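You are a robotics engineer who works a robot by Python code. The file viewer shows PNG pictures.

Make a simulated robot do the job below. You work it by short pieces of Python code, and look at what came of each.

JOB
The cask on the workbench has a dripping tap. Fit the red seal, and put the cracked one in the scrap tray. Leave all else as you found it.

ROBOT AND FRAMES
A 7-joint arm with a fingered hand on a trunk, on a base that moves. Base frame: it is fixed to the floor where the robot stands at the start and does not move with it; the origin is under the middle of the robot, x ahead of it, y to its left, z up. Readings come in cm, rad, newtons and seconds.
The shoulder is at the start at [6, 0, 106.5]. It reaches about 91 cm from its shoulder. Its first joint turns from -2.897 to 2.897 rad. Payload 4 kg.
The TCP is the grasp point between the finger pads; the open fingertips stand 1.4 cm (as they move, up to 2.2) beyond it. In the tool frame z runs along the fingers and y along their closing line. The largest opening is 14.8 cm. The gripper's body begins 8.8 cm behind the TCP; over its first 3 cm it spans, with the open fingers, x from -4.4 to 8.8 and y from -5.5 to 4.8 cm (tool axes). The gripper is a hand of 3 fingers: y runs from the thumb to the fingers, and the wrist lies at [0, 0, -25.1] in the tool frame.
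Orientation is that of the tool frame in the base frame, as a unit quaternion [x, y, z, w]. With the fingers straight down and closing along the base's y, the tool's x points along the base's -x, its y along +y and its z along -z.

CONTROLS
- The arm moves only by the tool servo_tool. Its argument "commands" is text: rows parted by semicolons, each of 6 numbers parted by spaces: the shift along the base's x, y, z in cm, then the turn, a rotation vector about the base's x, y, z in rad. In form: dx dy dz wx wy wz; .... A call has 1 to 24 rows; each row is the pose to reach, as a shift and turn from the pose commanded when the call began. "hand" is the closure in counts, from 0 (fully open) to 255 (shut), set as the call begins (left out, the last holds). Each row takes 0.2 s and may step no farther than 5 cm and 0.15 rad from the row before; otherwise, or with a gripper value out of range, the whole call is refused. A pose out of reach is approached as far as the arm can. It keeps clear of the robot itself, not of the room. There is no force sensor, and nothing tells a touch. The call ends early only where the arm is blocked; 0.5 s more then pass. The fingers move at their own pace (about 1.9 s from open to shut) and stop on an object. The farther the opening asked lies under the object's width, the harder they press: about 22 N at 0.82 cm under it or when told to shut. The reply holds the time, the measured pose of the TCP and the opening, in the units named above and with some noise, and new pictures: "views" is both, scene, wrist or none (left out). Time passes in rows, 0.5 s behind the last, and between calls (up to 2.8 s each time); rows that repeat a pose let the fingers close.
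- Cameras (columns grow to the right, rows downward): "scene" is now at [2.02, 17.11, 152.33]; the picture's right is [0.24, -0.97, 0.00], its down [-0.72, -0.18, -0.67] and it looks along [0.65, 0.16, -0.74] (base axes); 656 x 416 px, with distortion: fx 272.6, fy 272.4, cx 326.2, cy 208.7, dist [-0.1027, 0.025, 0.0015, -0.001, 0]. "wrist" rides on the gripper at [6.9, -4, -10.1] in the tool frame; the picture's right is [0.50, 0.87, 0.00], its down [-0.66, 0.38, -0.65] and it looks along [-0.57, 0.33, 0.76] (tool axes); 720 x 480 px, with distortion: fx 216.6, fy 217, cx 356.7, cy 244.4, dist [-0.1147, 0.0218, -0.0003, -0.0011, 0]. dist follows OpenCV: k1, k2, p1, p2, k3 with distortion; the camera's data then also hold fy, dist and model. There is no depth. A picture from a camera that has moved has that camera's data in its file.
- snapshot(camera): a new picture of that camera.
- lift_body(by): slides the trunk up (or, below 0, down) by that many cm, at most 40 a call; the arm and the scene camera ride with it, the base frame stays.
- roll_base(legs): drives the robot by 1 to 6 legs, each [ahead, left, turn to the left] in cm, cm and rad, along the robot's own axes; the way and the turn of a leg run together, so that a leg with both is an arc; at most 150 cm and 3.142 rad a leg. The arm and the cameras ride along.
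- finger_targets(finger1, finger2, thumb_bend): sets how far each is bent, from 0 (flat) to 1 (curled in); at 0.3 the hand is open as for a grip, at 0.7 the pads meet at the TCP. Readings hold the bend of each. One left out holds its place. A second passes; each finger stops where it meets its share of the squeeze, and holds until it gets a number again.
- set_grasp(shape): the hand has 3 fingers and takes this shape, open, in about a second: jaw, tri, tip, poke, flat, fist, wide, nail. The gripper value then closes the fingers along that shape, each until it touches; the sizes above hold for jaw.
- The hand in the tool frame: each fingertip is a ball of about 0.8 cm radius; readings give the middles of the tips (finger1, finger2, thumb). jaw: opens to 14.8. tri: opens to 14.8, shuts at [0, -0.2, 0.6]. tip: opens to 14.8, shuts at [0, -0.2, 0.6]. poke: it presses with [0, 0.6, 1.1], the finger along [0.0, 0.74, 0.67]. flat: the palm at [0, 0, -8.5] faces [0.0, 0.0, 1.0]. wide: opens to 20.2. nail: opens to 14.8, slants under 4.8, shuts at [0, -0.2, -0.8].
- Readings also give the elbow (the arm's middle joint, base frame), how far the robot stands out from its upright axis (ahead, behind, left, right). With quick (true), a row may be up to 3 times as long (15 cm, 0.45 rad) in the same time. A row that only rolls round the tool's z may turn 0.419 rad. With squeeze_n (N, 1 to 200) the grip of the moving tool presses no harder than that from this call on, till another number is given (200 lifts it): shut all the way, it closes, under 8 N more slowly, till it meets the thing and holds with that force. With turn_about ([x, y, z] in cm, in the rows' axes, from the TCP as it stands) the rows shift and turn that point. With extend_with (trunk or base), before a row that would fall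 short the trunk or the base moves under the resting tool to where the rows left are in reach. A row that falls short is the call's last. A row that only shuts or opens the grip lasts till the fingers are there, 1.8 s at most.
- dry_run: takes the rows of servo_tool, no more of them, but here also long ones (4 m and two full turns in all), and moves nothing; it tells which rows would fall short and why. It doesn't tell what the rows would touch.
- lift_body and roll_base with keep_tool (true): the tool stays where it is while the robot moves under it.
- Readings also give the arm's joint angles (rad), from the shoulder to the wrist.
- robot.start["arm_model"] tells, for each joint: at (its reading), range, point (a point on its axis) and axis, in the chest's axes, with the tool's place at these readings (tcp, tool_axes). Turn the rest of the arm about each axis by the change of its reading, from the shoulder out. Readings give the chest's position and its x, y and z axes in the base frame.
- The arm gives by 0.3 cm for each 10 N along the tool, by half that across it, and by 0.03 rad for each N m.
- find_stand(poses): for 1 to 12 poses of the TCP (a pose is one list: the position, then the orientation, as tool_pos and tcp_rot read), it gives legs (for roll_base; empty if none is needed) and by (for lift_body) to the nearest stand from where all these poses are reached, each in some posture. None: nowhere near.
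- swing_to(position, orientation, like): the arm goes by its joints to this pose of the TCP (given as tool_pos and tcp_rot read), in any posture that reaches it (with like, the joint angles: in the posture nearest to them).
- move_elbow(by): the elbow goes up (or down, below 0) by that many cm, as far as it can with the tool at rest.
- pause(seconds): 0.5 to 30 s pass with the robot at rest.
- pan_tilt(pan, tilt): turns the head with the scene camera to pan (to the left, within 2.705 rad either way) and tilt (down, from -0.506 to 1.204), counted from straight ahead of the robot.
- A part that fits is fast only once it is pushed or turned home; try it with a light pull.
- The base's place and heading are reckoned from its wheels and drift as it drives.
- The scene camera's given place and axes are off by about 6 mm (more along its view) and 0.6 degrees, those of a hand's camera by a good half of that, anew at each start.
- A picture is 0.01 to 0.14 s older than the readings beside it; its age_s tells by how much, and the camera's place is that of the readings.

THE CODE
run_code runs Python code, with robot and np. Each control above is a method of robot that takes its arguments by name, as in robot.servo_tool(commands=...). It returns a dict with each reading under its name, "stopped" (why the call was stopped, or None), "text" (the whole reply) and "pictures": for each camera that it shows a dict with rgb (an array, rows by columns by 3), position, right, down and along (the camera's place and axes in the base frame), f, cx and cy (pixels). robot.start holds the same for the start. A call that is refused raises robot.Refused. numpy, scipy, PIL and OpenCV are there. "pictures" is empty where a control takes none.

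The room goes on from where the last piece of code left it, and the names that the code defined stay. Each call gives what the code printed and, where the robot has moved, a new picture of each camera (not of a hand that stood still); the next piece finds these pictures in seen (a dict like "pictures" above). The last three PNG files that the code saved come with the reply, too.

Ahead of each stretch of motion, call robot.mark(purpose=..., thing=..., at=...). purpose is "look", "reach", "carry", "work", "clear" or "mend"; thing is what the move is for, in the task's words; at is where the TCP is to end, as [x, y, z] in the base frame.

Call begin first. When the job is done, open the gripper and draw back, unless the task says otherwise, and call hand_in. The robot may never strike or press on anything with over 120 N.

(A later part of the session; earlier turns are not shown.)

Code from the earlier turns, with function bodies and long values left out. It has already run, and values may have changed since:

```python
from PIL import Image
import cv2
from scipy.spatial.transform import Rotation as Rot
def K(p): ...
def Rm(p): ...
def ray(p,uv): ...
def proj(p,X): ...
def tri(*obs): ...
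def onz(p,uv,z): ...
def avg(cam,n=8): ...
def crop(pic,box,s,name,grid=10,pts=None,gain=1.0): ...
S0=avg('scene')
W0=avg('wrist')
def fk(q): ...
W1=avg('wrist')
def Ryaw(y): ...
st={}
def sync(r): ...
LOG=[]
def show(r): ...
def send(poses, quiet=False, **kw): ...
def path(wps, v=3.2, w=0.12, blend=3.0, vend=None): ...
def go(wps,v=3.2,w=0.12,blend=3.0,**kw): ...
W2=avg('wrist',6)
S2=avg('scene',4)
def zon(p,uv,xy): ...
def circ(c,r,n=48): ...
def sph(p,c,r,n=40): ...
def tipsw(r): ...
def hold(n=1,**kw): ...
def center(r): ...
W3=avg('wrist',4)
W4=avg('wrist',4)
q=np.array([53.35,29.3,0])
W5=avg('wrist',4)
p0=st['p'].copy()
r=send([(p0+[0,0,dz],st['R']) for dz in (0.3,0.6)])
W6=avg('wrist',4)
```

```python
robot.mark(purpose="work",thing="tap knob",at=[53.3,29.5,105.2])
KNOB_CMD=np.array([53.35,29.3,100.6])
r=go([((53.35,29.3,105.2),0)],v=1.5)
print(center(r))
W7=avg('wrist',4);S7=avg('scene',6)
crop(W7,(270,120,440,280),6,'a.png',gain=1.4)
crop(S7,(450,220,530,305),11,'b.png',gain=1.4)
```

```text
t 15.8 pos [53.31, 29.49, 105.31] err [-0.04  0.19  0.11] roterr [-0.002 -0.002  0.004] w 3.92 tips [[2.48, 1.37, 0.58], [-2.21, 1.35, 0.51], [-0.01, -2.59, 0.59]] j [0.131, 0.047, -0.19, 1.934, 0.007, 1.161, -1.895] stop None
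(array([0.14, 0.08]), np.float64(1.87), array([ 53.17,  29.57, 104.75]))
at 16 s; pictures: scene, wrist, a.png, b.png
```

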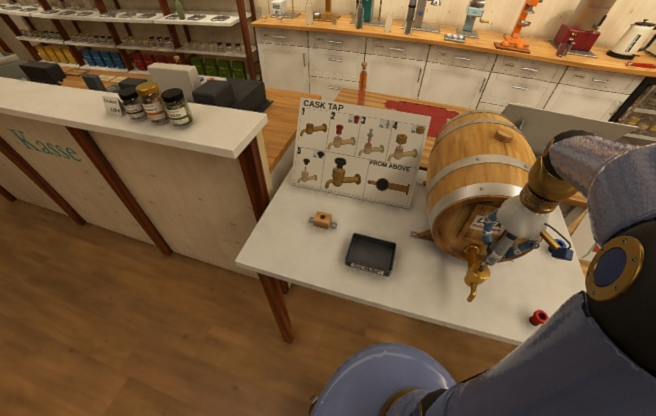

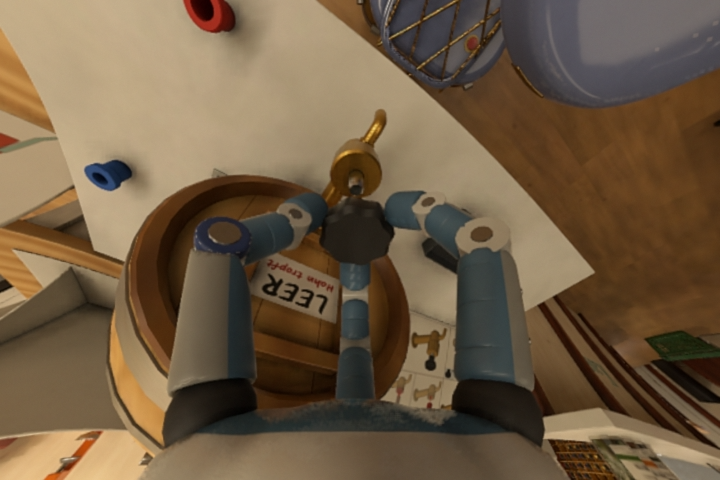

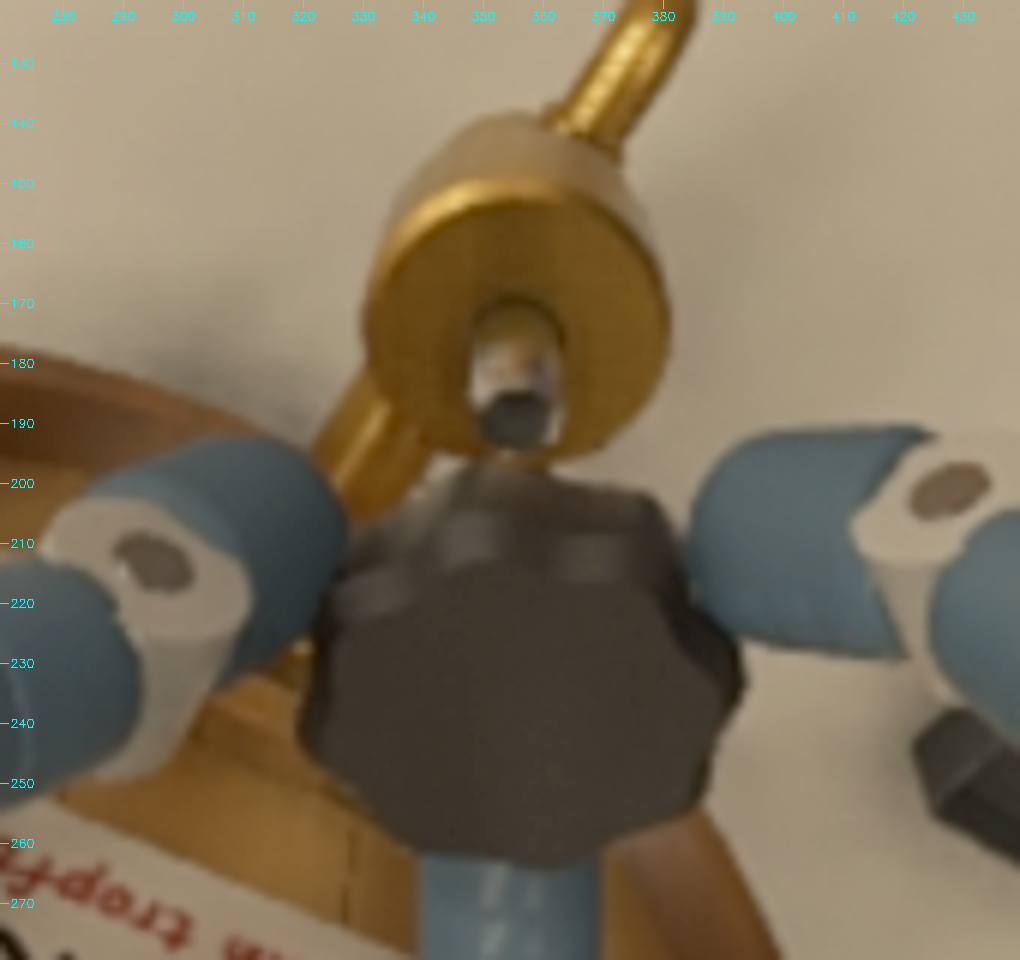

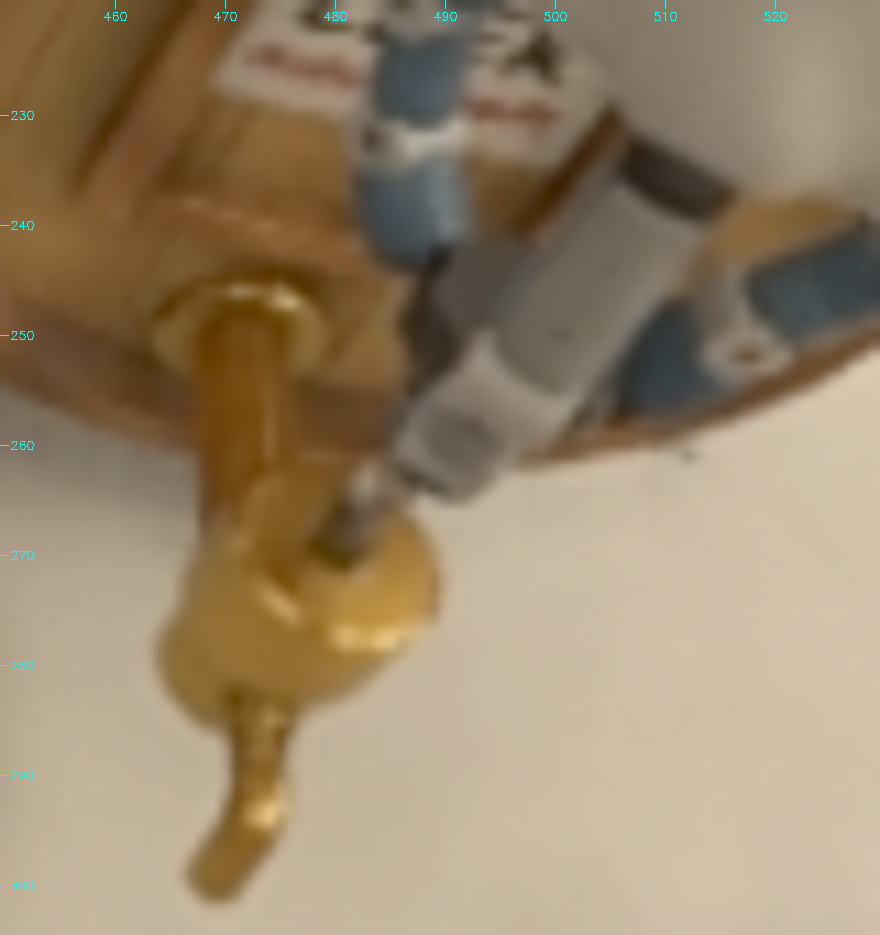

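```python
crop(W7,(190,150,250,200),14,'a.png',gain=1.3)
crop(W5,(175,165,235,215),14,'b.png',gain=1.3)
crop(W2,(405,210,495,300),10,'c.png',gain=1.5)
for uv in [(369,156),(428.5,197),(392.5,233),(337,201)]: print(onz(W1,uv,86.2))
for uv in [(272,0),(400,98),(470,162)]: print('edge',onz(W1,uv,83.6))
print('corner',tri((W2,(589.5,270.5)),(W5,(611.5,288.3)),(W3,(606,286))))
print('spindle',zon(W7,(355.5,189.5),(53.1,29.3)),'cap',zon(W7,(355.5,175),(53.1,29.3)))
```

```text
[54.09 49.45 86.2 ]
[54.8 62.6 86.2]
[64.82 61.8  86.2 ]
[63.93 48.75 86.2 ]
edge [43.7  29.07 83.6 ]
edge [44.88 49.32 83.6 ]
edge [46.21 65.89 83.6 ]
corner (array([47.71, 91.79, 85.69]), [0.16, 0.01, 0.16])
spindle [ 53.16  29.19 100.19] cap [53.17 29.18 97.4 ]
at 16 s; pictures: a.png, b.png, c.png
```

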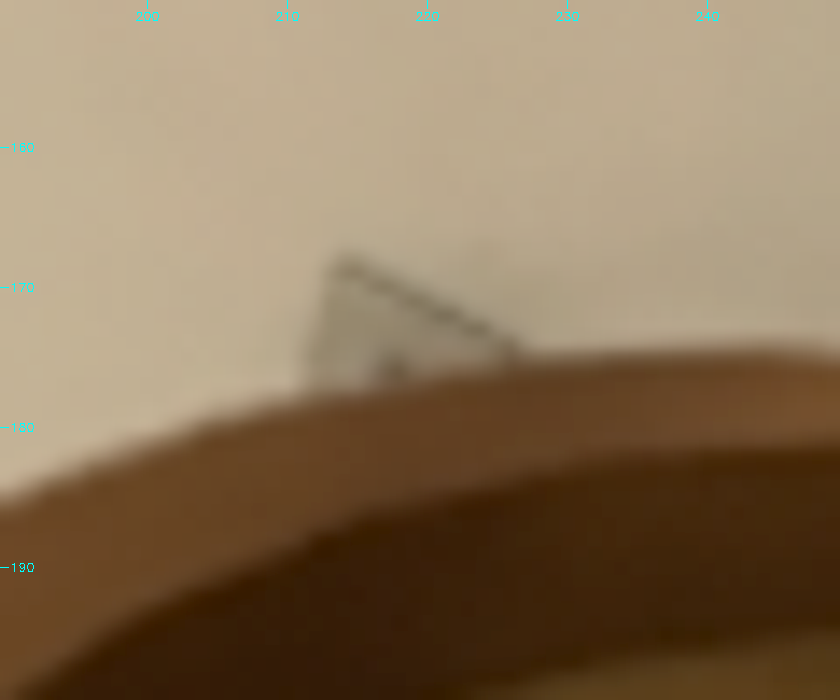

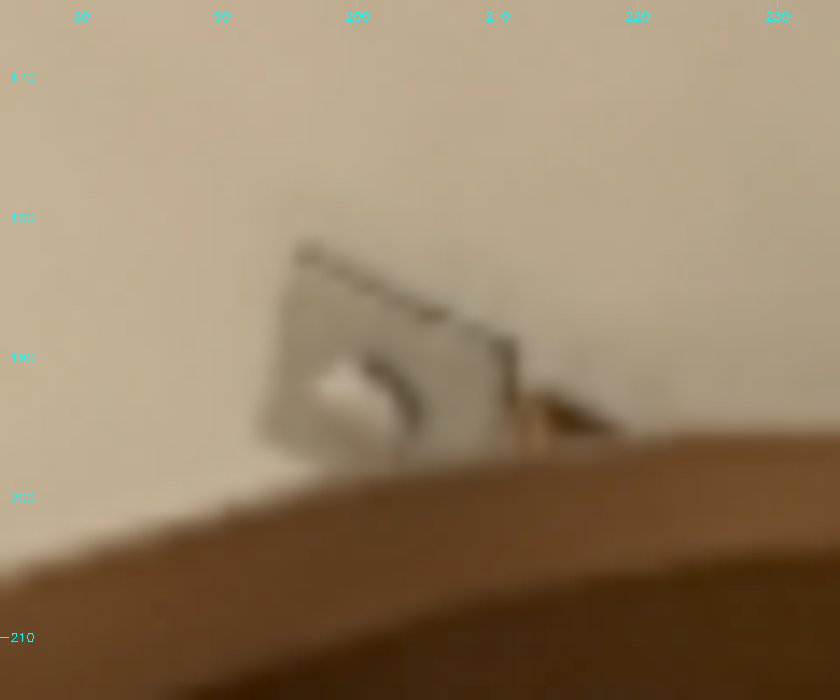

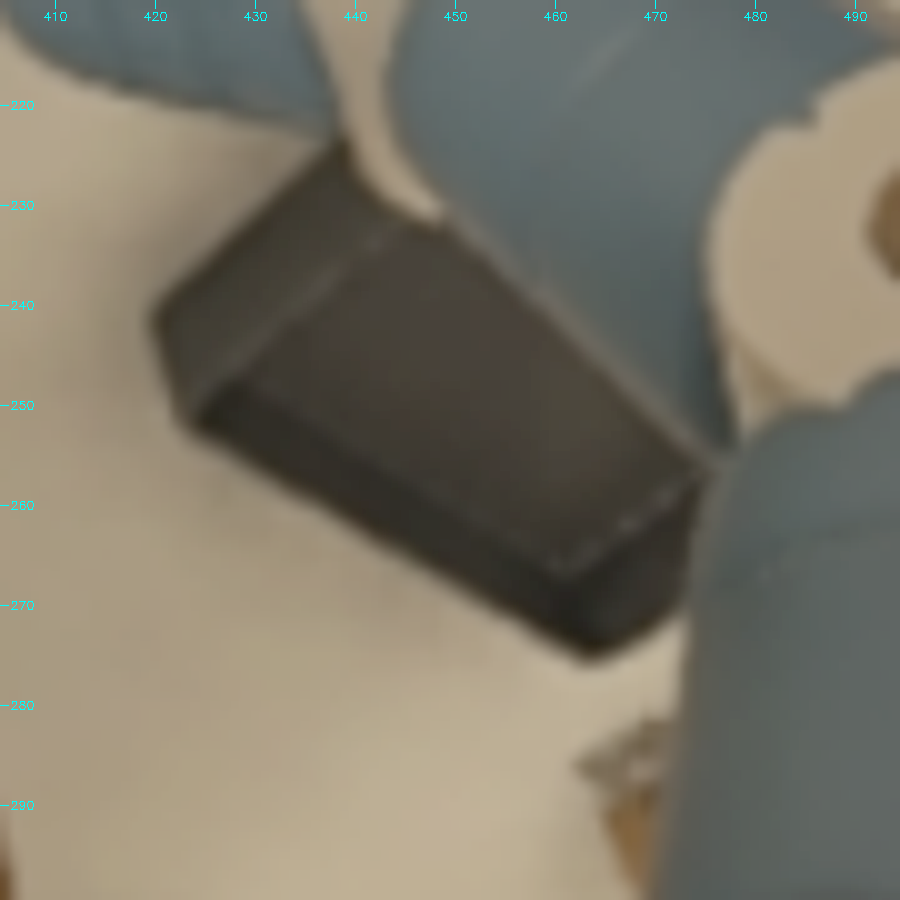

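```python
print('BL',tri((W1,(392.5,233)),(W2,(463.8,275.7))))
print('BR',tri((W1,(337.5,201.3)),(W2,(423,252.5))))
print('BL floor',tri((W1,(391.5,224.5)),(W2,(461,266.5))))
print('screw',tri((W1,(407.5,249.5)),(W2,(468.7,286))))
print('plate corner',tri((W1,(400.5,250.3)),(W2,(461.7,286.2))))
print('bracket',tri((W7,(214,167.6)),(W5,(196,181.7))))
print('table edge both sides',[onz(W7,uv,83.6) for uv in [(310,0),(415,84),(595,271)]])
```

```text
BL (array([63.65, 60.69, 88.14]), [0.06, 0.06])
BR (array([62.61, 48.37, 88.67]), [0.01, 0.01])
BL floor (array([63.24, 60.48, 85.99]), [0.07, 0.07])
screw (array([67.02, 67.61, 85.8 ]), [0.06, 0.06])
plate corner (array([68.23, 66.69, 85.39]), [0.09, 0.09])
bracket (array([67.29, 12.28, 84.53]), [0.01, 0.01])
table edge both sides [array([43.33, 17.87, 83.6 ]), array([44.  , 32.32, 83.6 ]), array([47.58, 96.09, 83.6 ])]
at 16 s; pictures: none, as the robot has not moved
```

```python
robot.mark(purpose="carry",thing="tap knob",at=[51,42.5,87])
r=go([((51,42.5,105),0),((51,42.5,91.5),0)],blend=5)
print(center(r))
W8=avg('wrist',6);S8=avg('scene',6)
crop(W8,(240,130,520,410),4,'a.png',grid=20,gain=1.4)
crop(S8,(385,225,495,310),10,'b.png',gain=1.4)
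```

```text
t 18.2 pos [51.15, 42.49, 91.56] err [ 0.15 -0.01  0.06] roterr [-0.002 -0.002  0.004] w 3.9 tips [[2.33, 1.27, 0.5], [-2.21, 1.35, 0.51], [-0.01, -2.59, 0.59]] j [-0.052, 0.157, 0.005, 2.29, -0.005, 0.695, -1.51] stop None
(array([0.04, 0.02]), np.float64(1.81), array([51.11, 42.51, 91.03]))
at 18 s; pictures: scene, wrist, a.png, b.png
```

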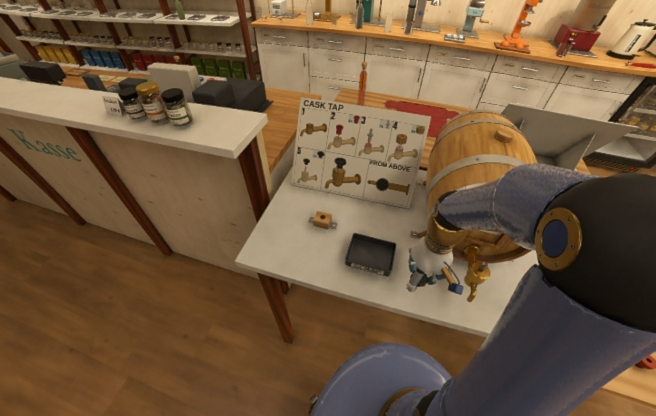

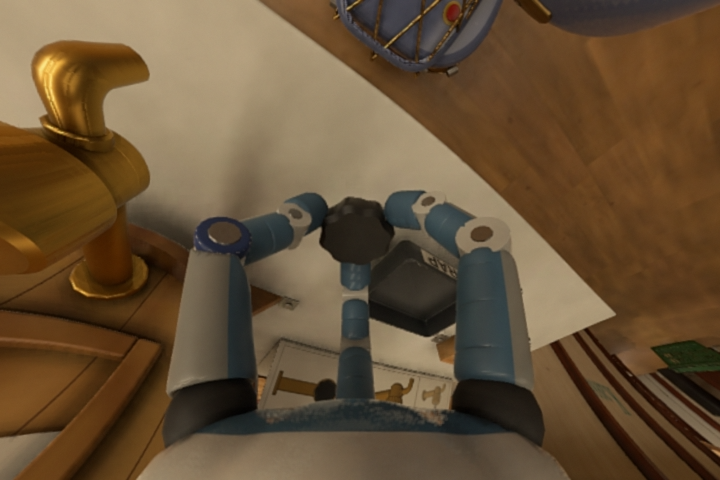

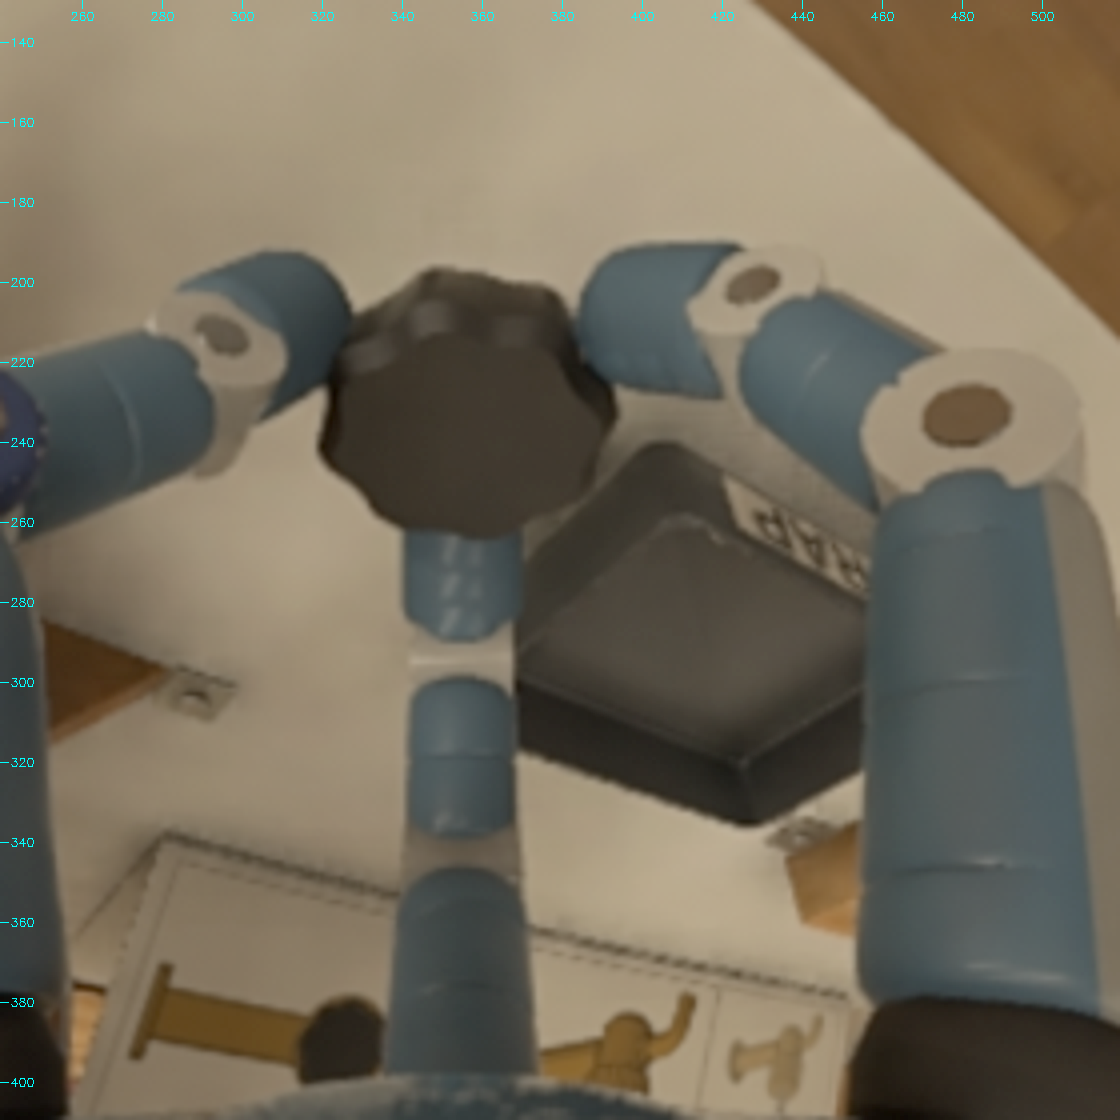

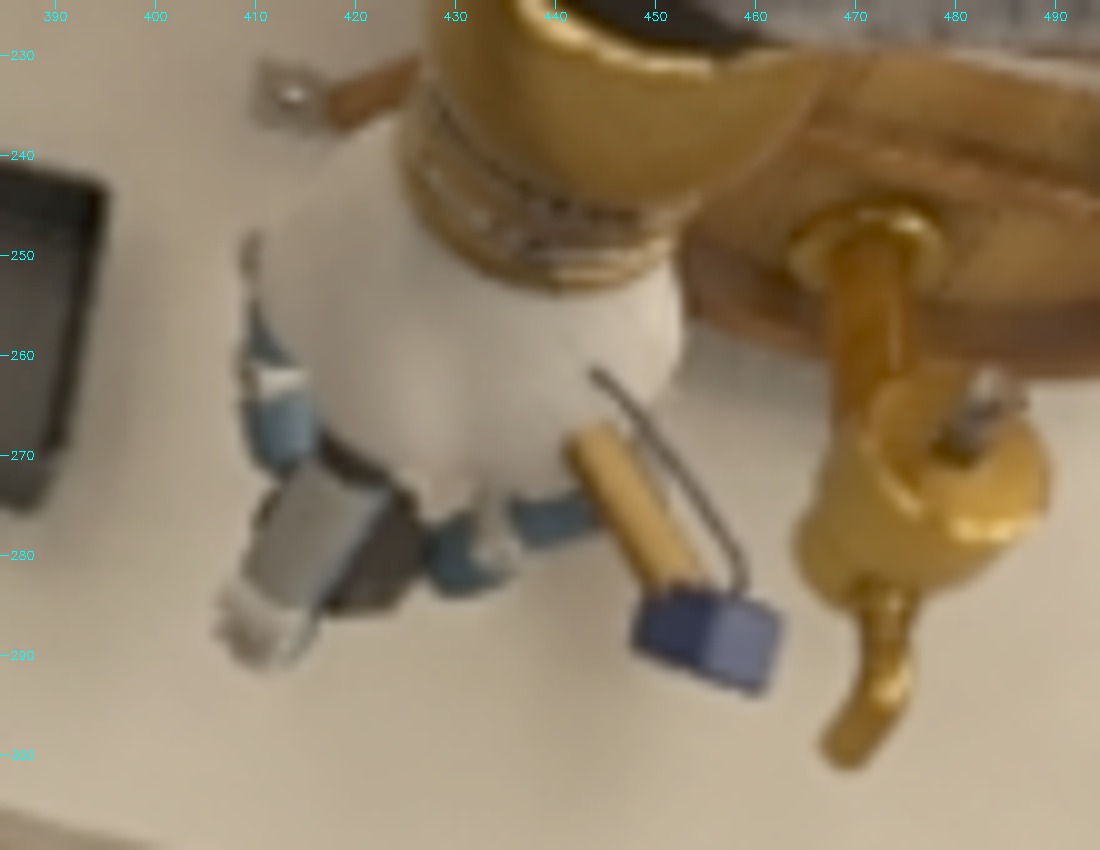

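```python
def tiles(items,name,h=14,s=12,cols=4,gain=1.4):
    ts=[]
    for lab,p,uv in items:
        x0,y0=int(round(uv[0]))-h,int(round(uv[1]))-h
        im=np.array(Image.fromarray(p['rgb']).crop((x0,y0,x0+2*h,y0+2*h)).resize((2*h*s,2*h*s),Image.BICUBIC))
        im=(255*(im/255.)**(1/gain)).astype(np.uint8)
        X,Y=int((uv[0]-x0+.5)*s),int((uv[1]-y0+.5)*s)
        cv2.drawMarker(im,(X,Y),(0,255,0),cv2.MARKER_CROSS,12,1);cv2.putText(im,'%s %.1f %.1f'%(lab,*uv),(4,14),0,.45,(0,255,255),1)
        ts.append(im)
    while len(ts)%cols: ts.append(0*ts[0])
    Image.fromarray(np.vstack([np.hstack(ts[i:i+cols]) for i in range(0,len(ts),cols)])).save(name)
V=dict(S0=S0,W0=W0,S1=S2,W1=W1,W2=W2,W3=W3,W5=W5,W7=W7,W8=W8)
OB={'brL':dict(W1=(297,210),W8=(288.5,303.5),S1=(413.8,233.8),S0=(299.5,185)),
'brLc':dict(W1=(304,205.5),W8=(298.5,301)),
'cardR':dict(W1=(287,249),W8=(281,338),S1=(409,209)),
'tFL':dict(W2=(589.5,270.5),W5=(611.5,288.3),W8=(615.5,316),S1=(236,259),S0=(148,204)),
'plate':dict(W1=(400.5,250.3),W2=(461.7,286.2),W8=(430.5,339.5)),
'BLf':dict(W1=(391.5,224.5),W2=(461,266.5),W8=(425,320))}
tiles([(k+' '+v,V[v],uv) for k in OB for v,uv in OB[k].items()],'a.png',h=12,s=10,cols=5)
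```

```text
at 18 s; pictures: a.png
```

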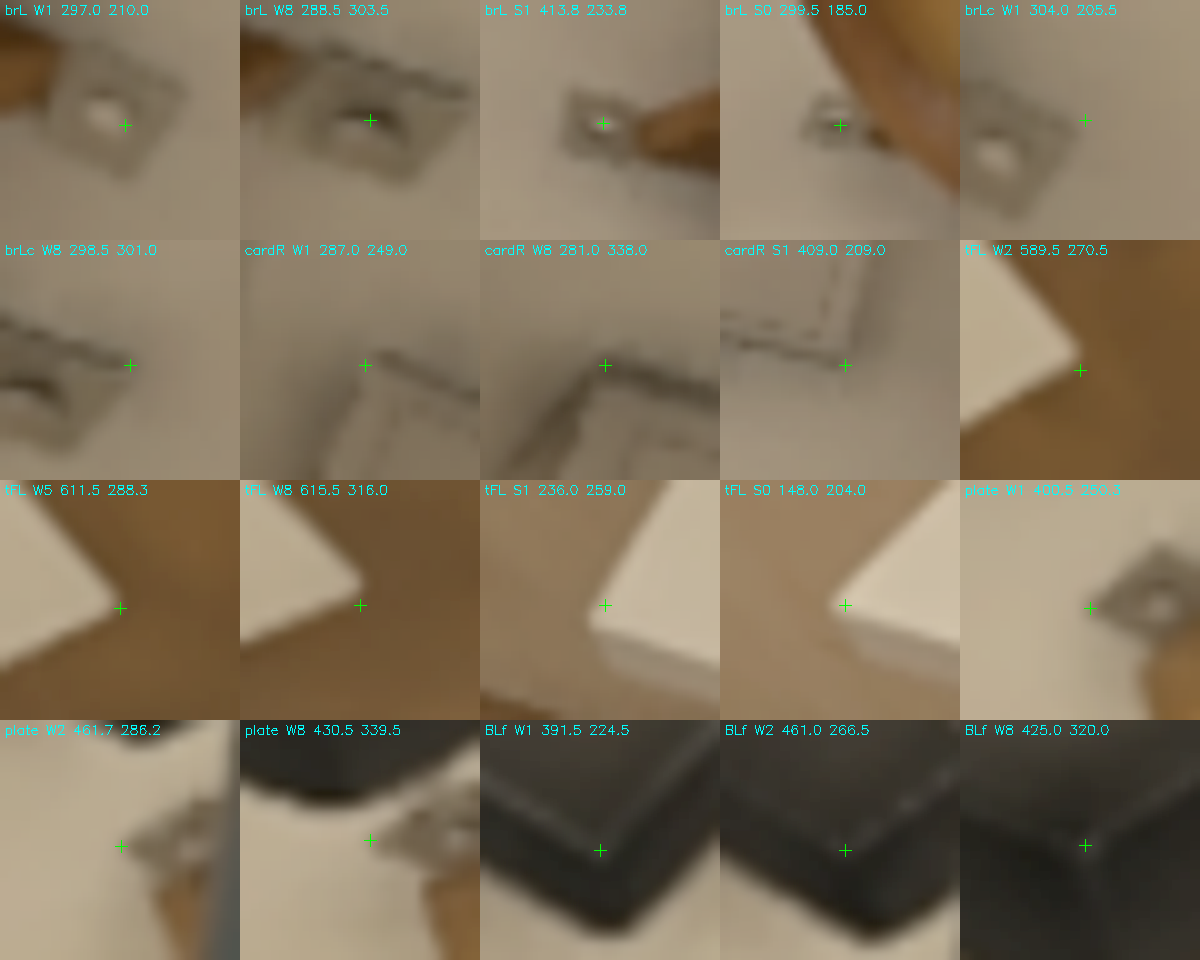

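```python
from scipy.optimize import least_squares
OB={'brL':dict(W1=(295.3,208.8),W8=(288.3,304.5),S1=(413.8,233.8),S0=(299.3,184.7)),
'brLc':dict(W1=(303.3,206.5),W8=(298.7,301.2)),
'cardR':dict(W1=(287.5,247.7),W8=(280.7,338),S1=(409,209.2)),
'tFL':dict(W2=(589.8,269),W5=(611.5,287.8),W8=(616,313.8),S1=(234.3,260.5),S0=(146.3,204.2)),
'plate':dict(W1=(400.3,250.3),W2=(461.7,286.2),W8=(430.7,339.6)),
'BLf':dict(W1=(391.5,224.3),W2=(461,266.5),W8=(425.3,320.2)),
'BL':dict(W1=(392.5,233),W2=(463.8,275.7),W8=(426.5,336),S1=(353.5,232.5),S0=(244.7,181.7)),
'BR':dict(W1=(337.2,201.5),W2=(423,252.5),S1=(395.3,243),S0=(277,188.7)),
'screw':dict(W1=(407.5,249.5),W2=(468.7,286),W8=(439,339),S1=(333.2,224.8)),
'hole':dict(S0=(223.5,170.5),S1=(322.3,216.5),W1=(421.2,264.7)),
'knob':dict(S0=(325.3,190.8),W0=(437.5,311.3),S1=(487.9,261.3),W1=(165.5,87.5),W2=(356,195.5)),
'spout':dict(S0=(320.2,228.5),W0=(440,250.5),S1=(469,298.8),W1=(243,42),W2=(378.5,115)),
'seal':dict(S0=(383.9,243.0),W0=(357.5,206.2),S1=(541.6,315.8),W2=(210.3,13.8)),
'brRc':dict(W7=(214,167.6),W5=(196,181.7)),
'tFR':dict(S0=(444,287),W0=(277,104))}
# fingertip middles seen in W2 (offset of the outline against the projected ball)
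tipsW2=tipsw(LOG[0]);tipobs=proj(W2,tipsW2)+np.array([[-2.4,0],[-2.6,0],[-2.2,-1.0]])
def corr(p,e,odo=None,dv=None):
    q=dict(p);R=Rm(p);pos=np.array(p['position'],float)+R@e[:3];R=R@Rot.from_rotvec(e[3:6]).as_matrix()
    if len(e)>6: q['f']=p['f']*(1+e[6]);q['fy']=p['fy']*(1+e[6])
    if dv is not None: pos=pos+dv[:3];R=Rot.from_rotvec(dv[3:]).as_matrix()@R
    if odo is not None:
        Rz=Rot.from_rotvec([0,0,odo[2]]).as_matrix();pos=Rz@pos+[odo[0],odo[1],0];R=Rz@R
    q['position']=pos;q['right'],q['down'],q['along']=R.T;return q
def BA(OB,V,priors,extra=None,verbose=True):
    names=list(OB);vs=list(V)
    X0=np.array([tri(*[(V[v],uv) for v,uv in OB[k].items()])[0] for k in names])
    def unpack(x):
        ew,es,odo=x[:7],x[7:14],x[14:17];dv=x[17:17+6*len(vs)].reshape(-1,6);X=x[17+6*len(vs):].reshape(-1,3)
        C={v:corr(V[v],ew if v[0]=='W' else es,odo if v in('S0','W0') else None,dv[i]) for i,v in enumerate(vs)}
        return ew,es,odo,dv,dict(zip(names,X)),C
    def f(x):
        ew,es,odo,dv,X,C=unpack(x);res=[]
        for k in names:
            for v,uv in OB[k].items(): res+=list((proj(C[v],X[k])[0]-uv)/0.5)
        res+=list(((proj(corr(W2,ew),tipsW2)-tipobs)/1.5).ravel())
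        res+=list(ew/[.25,.25,.35,.005,.005,.005,.004])+list(es/[.5,.5,.8,.008,.008,.008,.004])+list(odo/[1.5,1.5,.02])+list((dv/[.08,.08,.08,.0015,.0015,.0015]).ravel())
        for k,(m,s) in priors.items(): res+=list((X[k]-m)/s)
        if extra: res+=extra(X)
        return np.array(res)
    x0=np.r_[np.zeros(17+6*len(vs)),X0.ravel()]
    s=least_squares(f,x0,loss='soft_l1',x_scale='jac');ew,es,odo,dv,X,C=unpack(s.x)
    if verbose:
        print('cost',s.cost,'ew',ew.round(4),'es',es.round(4),'odo',odo.round(4))
        for k in names: print(k,X[k].round(2),{v:float(np.linalg.norm(proj(C[v],X[k])[0]-uv).round(1)) for v,uv in OB[k].items()})
    return ew,es,X,C
PRI={'knob':(np.array([53.2,29.5,101.47]),0.12)}
flat=lambda X:[(X[k][2]-X['tFL'][2]-d)/0.1 for k,d in [('brLc',.05),('plate',.1),('cardR',0),('brRc',.05),('tFR',0),('brL',.3),('screw',.3)]]
ew,es,X,C=BA(OB,V,PRI,flat)
```

```text
cost 25.22588170097623 ew [ 0.0878  0.0147  0.0974 -0.0005  0.0034  0.0015  0.0004] es [ 0.1531 -0.0453 -0.179   0.0005  0.0056 -0.0008  0.001 ] odo [ 1.953e-01 -1.071e-01  1.000e-04]
brL [69.47 43.11 85.84] {'W1': 0.3, 'W8': 0.3, 'S1': 0.3, 'S0': 0.2}
brLc [68.43 44.18 85.58] {'W1': 0.3, 'W8': 0.2}
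cardR [79.99 45.03 85.62] {'W1': 0.4, 'W8': 0.6, 'S1': 0.6}
tFL [47.63 92.34 85.56] {'W2': 0.1, 'W5': 0.1, 'W8': 0.2, 'S1': 0.1, 'S0': 0.1}
plate [68.11 66.87 85.68] {'W1': 0.1, 'W2': 0.3, 'W8': 0.3}
BLf [63.08 60.71 86.27] {'W1': 0.2, 'W2': 0.5, 'W8': 0.5}
BL [63.69 61.04 88.26] {'W1': 0.3, 'W2': 0.4, 'W8': 0.3, 'S1': 0.3, 'S0': 0.5}
BR [62.67 48.72 88.66] {'W1': 0.2, 'W2': 0.2, 'S1': 0.3, 'S0': 0.4}
screw [67.06 67.93 85.85] {'W1': 0.3, 'W2': 0.3, 'W8': 0.8, 'S1': 0.2}
hole [67.36 71.52 88.47] {'S0': 0.0, 'S1': 0.1, 'W1': 0.1}
knob [ 53.09  29.48 101.47] {'S0': 0.2, 'W0': 0.4, 'S1': 0.9, 'W1': 0.4, 'W2': 0.5}
spout [48.76 29.86 90.18] {'S0': 0.2, 'W0': 0.8, 'S1': 1.0, 'W1': 0.5, 'W2': 2.4}
seal [48.77 11.31 89.22] {'S0': 0.3, 'W0': 0.2, 'S1': 0.2, 'W2': 0.1}
brRc [66.4  13.07 85.6 ] {'W7': 0.2, 'W5': 0.1}
tFR [41.47 -6.34 85.54] {'S0': 1.7, 'W0': 0.4}
at 18 s; pictures: none, as the robot has not moved
```

```python
ZT=85.55
A=(53.12,29.48)
def ov(p,specs,xy): return np.vstack([proj(p,circ((*xy,z),rad)) for z,rad in specs])
sp=[(101.47,2.0),(100.2,2.0),(98.3,.9),(97.5,2.1),(94.3,2.15),(91.7,1.6)]
crop(W0,(405,255,460,325),15,'a.png',gain=1.7,pts=ov(C['W0'],sp,A))
crop(W8,(0,30,200,300),4,'b.png',gain=1.4,pts=ov(C['W8'],sp[3:],A),grid=20)
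crop(W7,(320,125,395,205),12,'c.png',gain=1.4,pts=ov(C['W7'],sp[3:]+[(100.2,.42),(97.5,.65)],A))
```

```text
at 18 s; pictures: a.png, b.png, c.png
```

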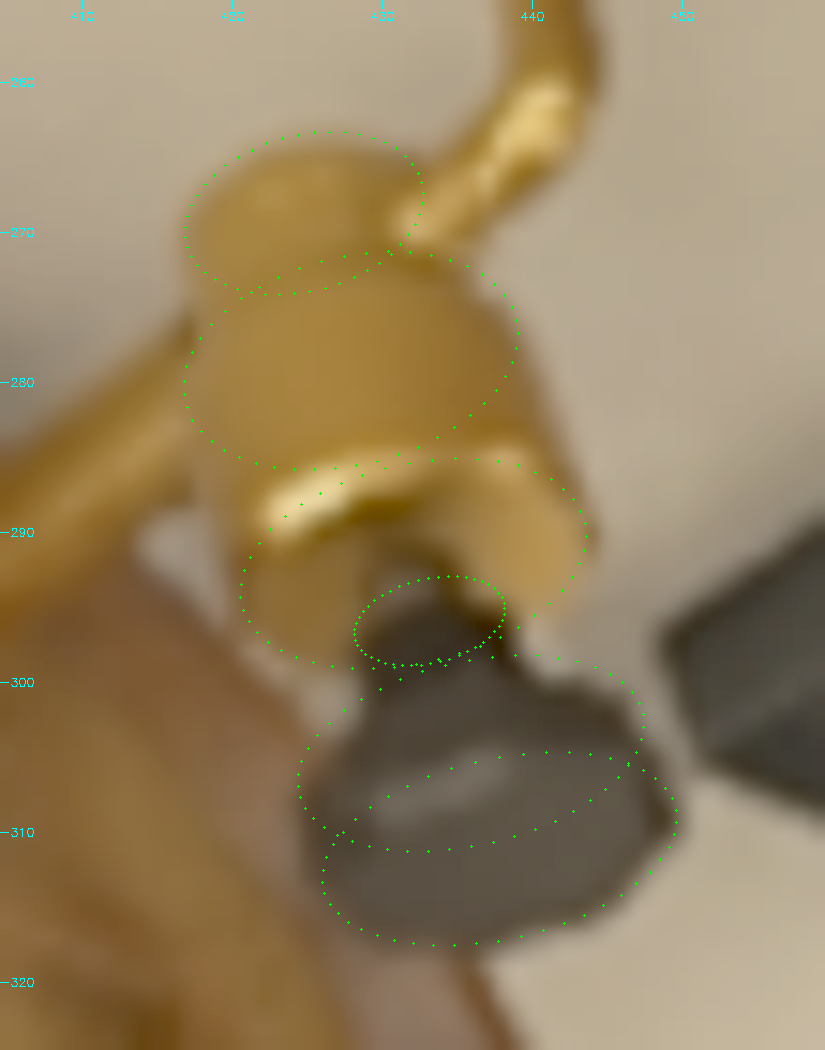

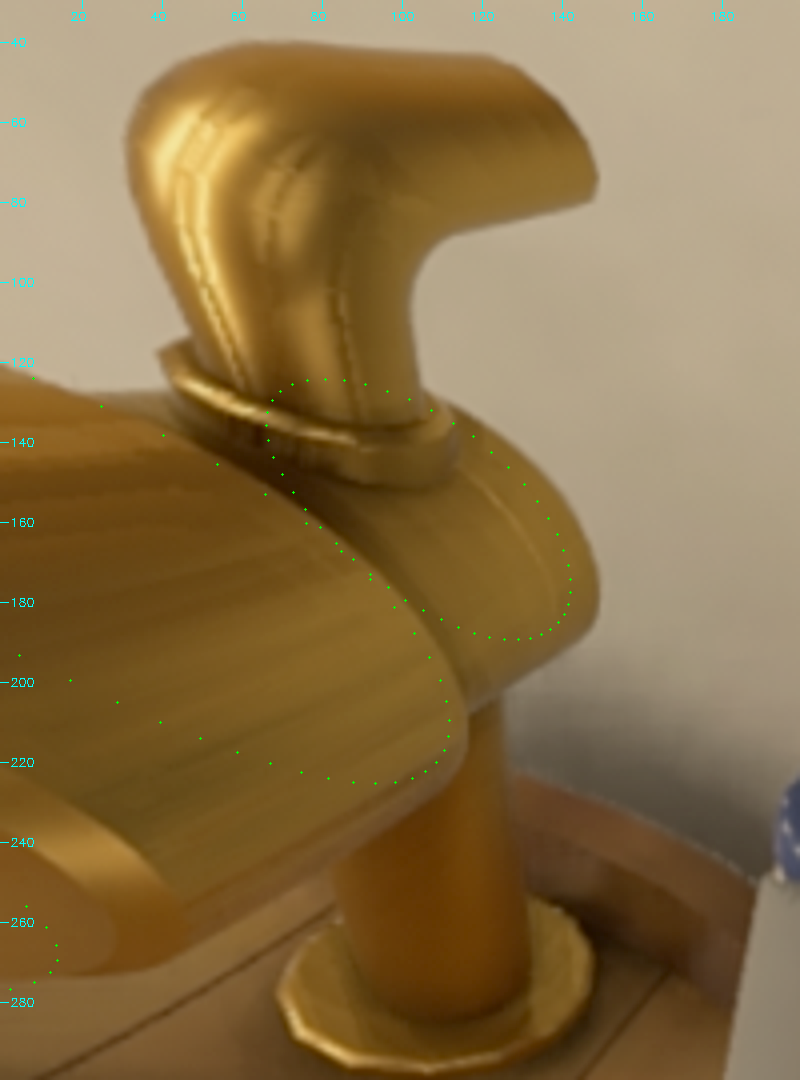

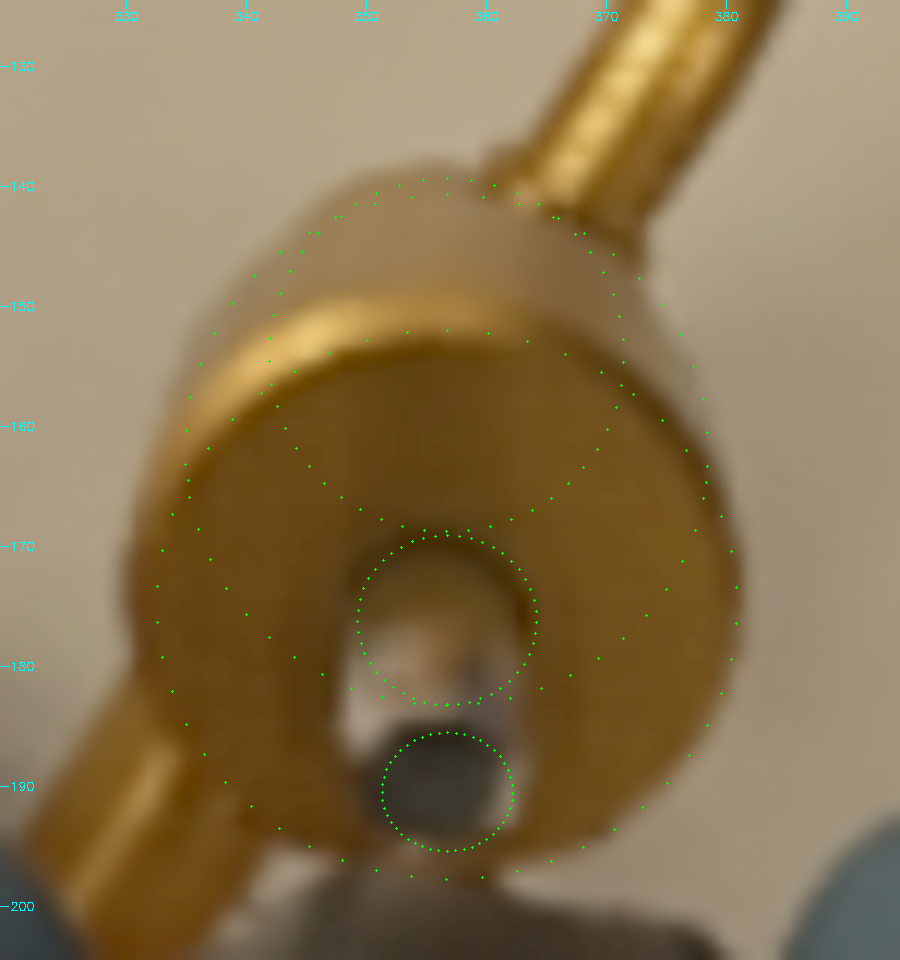

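```python
def shift(a,b,box):
    x0,y0,x1,y1=box
    g=lambda p:cv2.cvtColor(p['rgb'],cv2.COLOR_RGB2GRAY).astype(np.float32)
    A_,B_=g(a)[y0:y1,x0:x1],g(b)[y0-8:y1+8,x0-8:x1+8]
    A_=cv2.resize(A_,None,fx=4,fy=4,interpolation=cv2.INTER_CUBIC);B_=cv2.resize(B_,None,fx=4,fy=4,interpolation=cv2.INTER_CUBIC)
    m=cv2.matchTemplate(B_,A_,cv2.TM_CCOEFF_NORMED);_,mx,_,l=cv2.minMaxLoc(m);return np.array(l)/4-8,round(mx,3)
robot.mark(purpose="carry",thing="tap knob",at=[51,42.5,87.4])
r=go([((51,42.5,87.4),0)],v=1.5)
print(center(r))
W9=avg('wrist',4)
print(shift(W8,W9,(335,190,380,225)))
crop(W9,(270,150,440,310),6,'a.png',gain=1.4)
```

```text
t 19.5 pos [51.1, 42.71, 87.63] err [0.1  0.21 0.23] roterr [-0.002 -0.002  0.002] w 3.9 tips [[2.33, 1.27, 0.5], [-2.2, 1.15, 0.56], [-0.01, -2.65, 0.59]] j [-0.052, 0.257, 0.009, 2.325, -0.009, 0.559, -1.501] stop None
(array([ 0.1 , -0.06]), np.float64(1.8), array([51.  , 42.65, 87.08]))
(array([ 0. , -0.5]), 0.953)
at 19 s; pictures: scene, wrist, a.png
```

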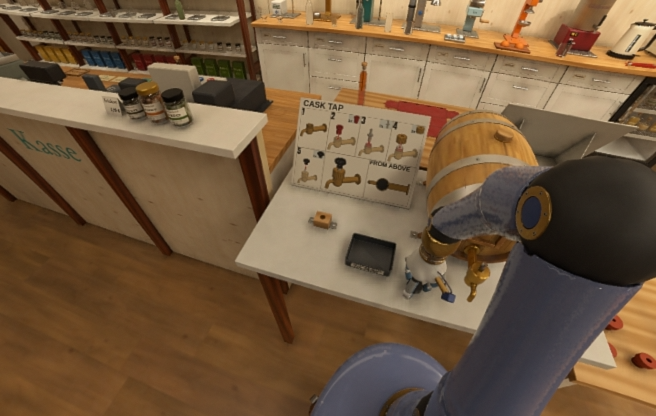

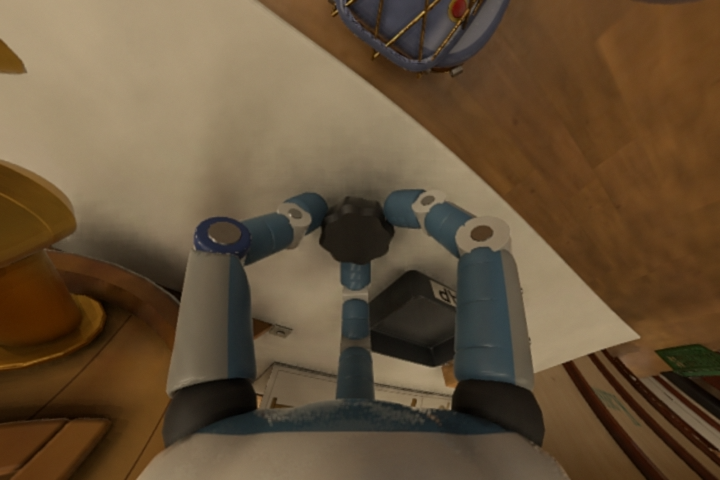

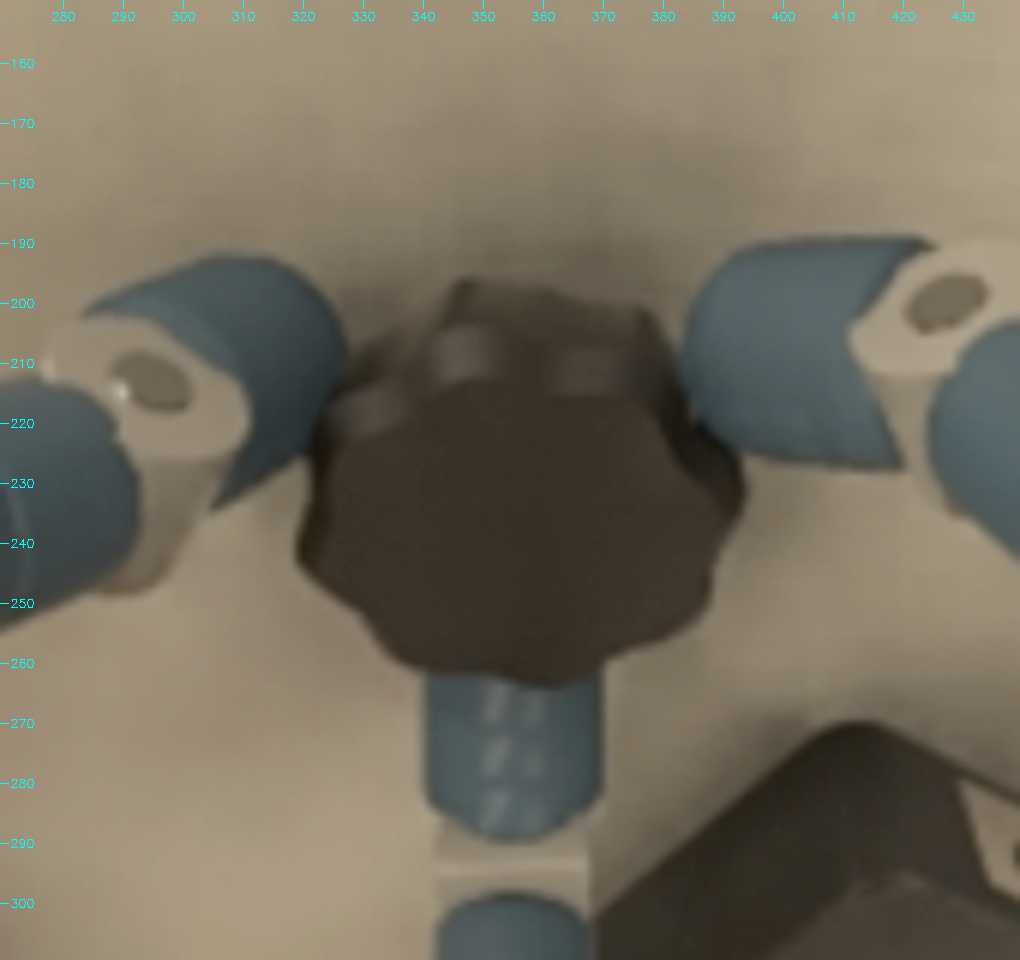

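```python
robot.mark(purpose="clear",thing="tap knob",at=[51,42.5,87.4])
KNOB_TBL=st['p'].copy()
r=hold(1,hand=140)
W10=avg('wrist',4)
print(shift(W9,W10,(335,190,380,225)))
crop(W10,(270,150,440,310),6,'a.png',gain=1.4)
```

```text
t 20.8 pos [51.03, 42.67, 87.56] err [0.03 0.17 0.16] roterr [-0.002 -0.002  0.004] w 6.6 tips [[3.55, 2.02, 0.68], [-3.55, 2.0, 0.58], [-0.01, -4.14, 0.68]] j [-0.052, 0.257, 0.009, 2.328, -0.009, 0.557, -1.503] stop None
(array([-0.5,  1.5]), 0.977)
at 21 s; pictures: scene, wrist, a.png
```

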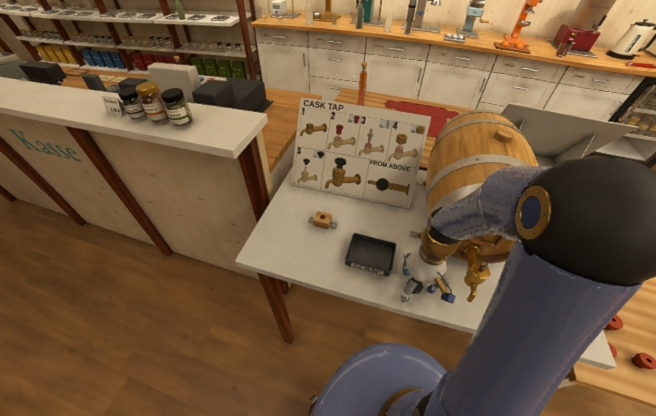

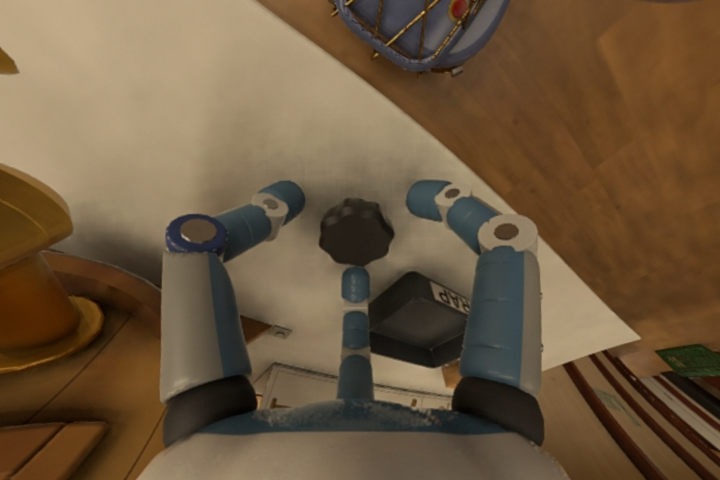

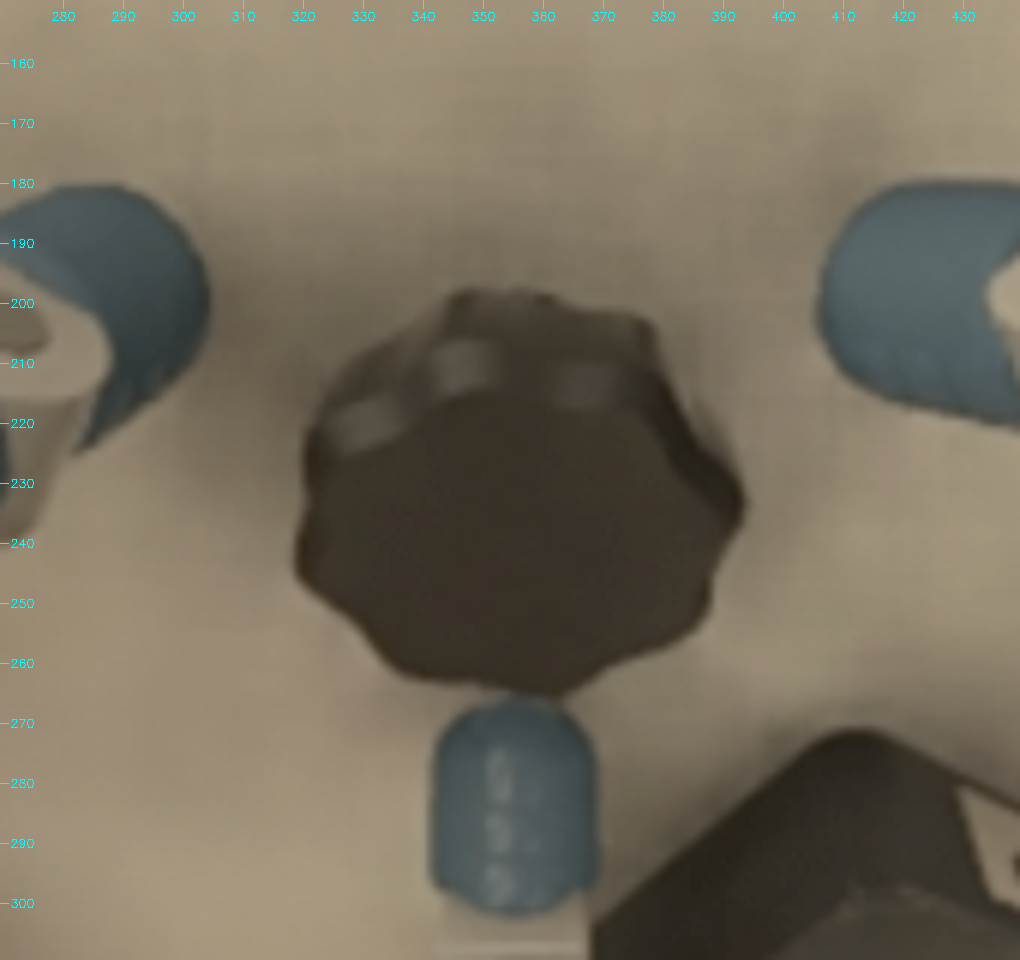

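```python
cw=lambda p:corr(p,ew)
cs=lambda p:corr(p,es)
print('frame corner',tri((cw(W8),(161,345)),(cw(W2),(345,251))))
print('frame corner2',tri((cw(W1),(153,140)),(cw(W2),(345,251))))
# knuckle of finger1 in the tool frame
def totool(r,X): return Rot.from_quat(r['tcp_rot']).inv().apply(np.array(X)-r['tool_pos'])
o,d=ray(cw(W10),(506,232));o=totool(r,o);d=Rot.from_quat(r['tcp_rot']).inv().apply(d)
n=np.array([0.5,-0.866,0])
for off in (1.0,1.3):
    t=(off-o@n)/(d@n);Xk=o+t*d;print('knuckle r,z',Xk@[.866,.5,0],Xk[2],'joint radius',27/216*t)
crop(W8,(60,280,220,440),6,'a.png',gain=1.4)
crop(W7,(110,160,430,450),3.5,'b.png',gain=1.4,grid=20)
```

```text
frame corner (array([63.45, 33.92, 95.83]), [0.3, 0.3])
frame corner2 (array([ 56.23,  30.3 , 104.23]), [0.02, 0.02])
knuckle r,z 6.250820737551307 -4.900224802404844 joint radius 0.9953921827749634
knuckle r,z 6.139323292501105 -5.167274268895513 joint radius 0.9432877796204073
at 21 s; pictures: a.png, b.png
```

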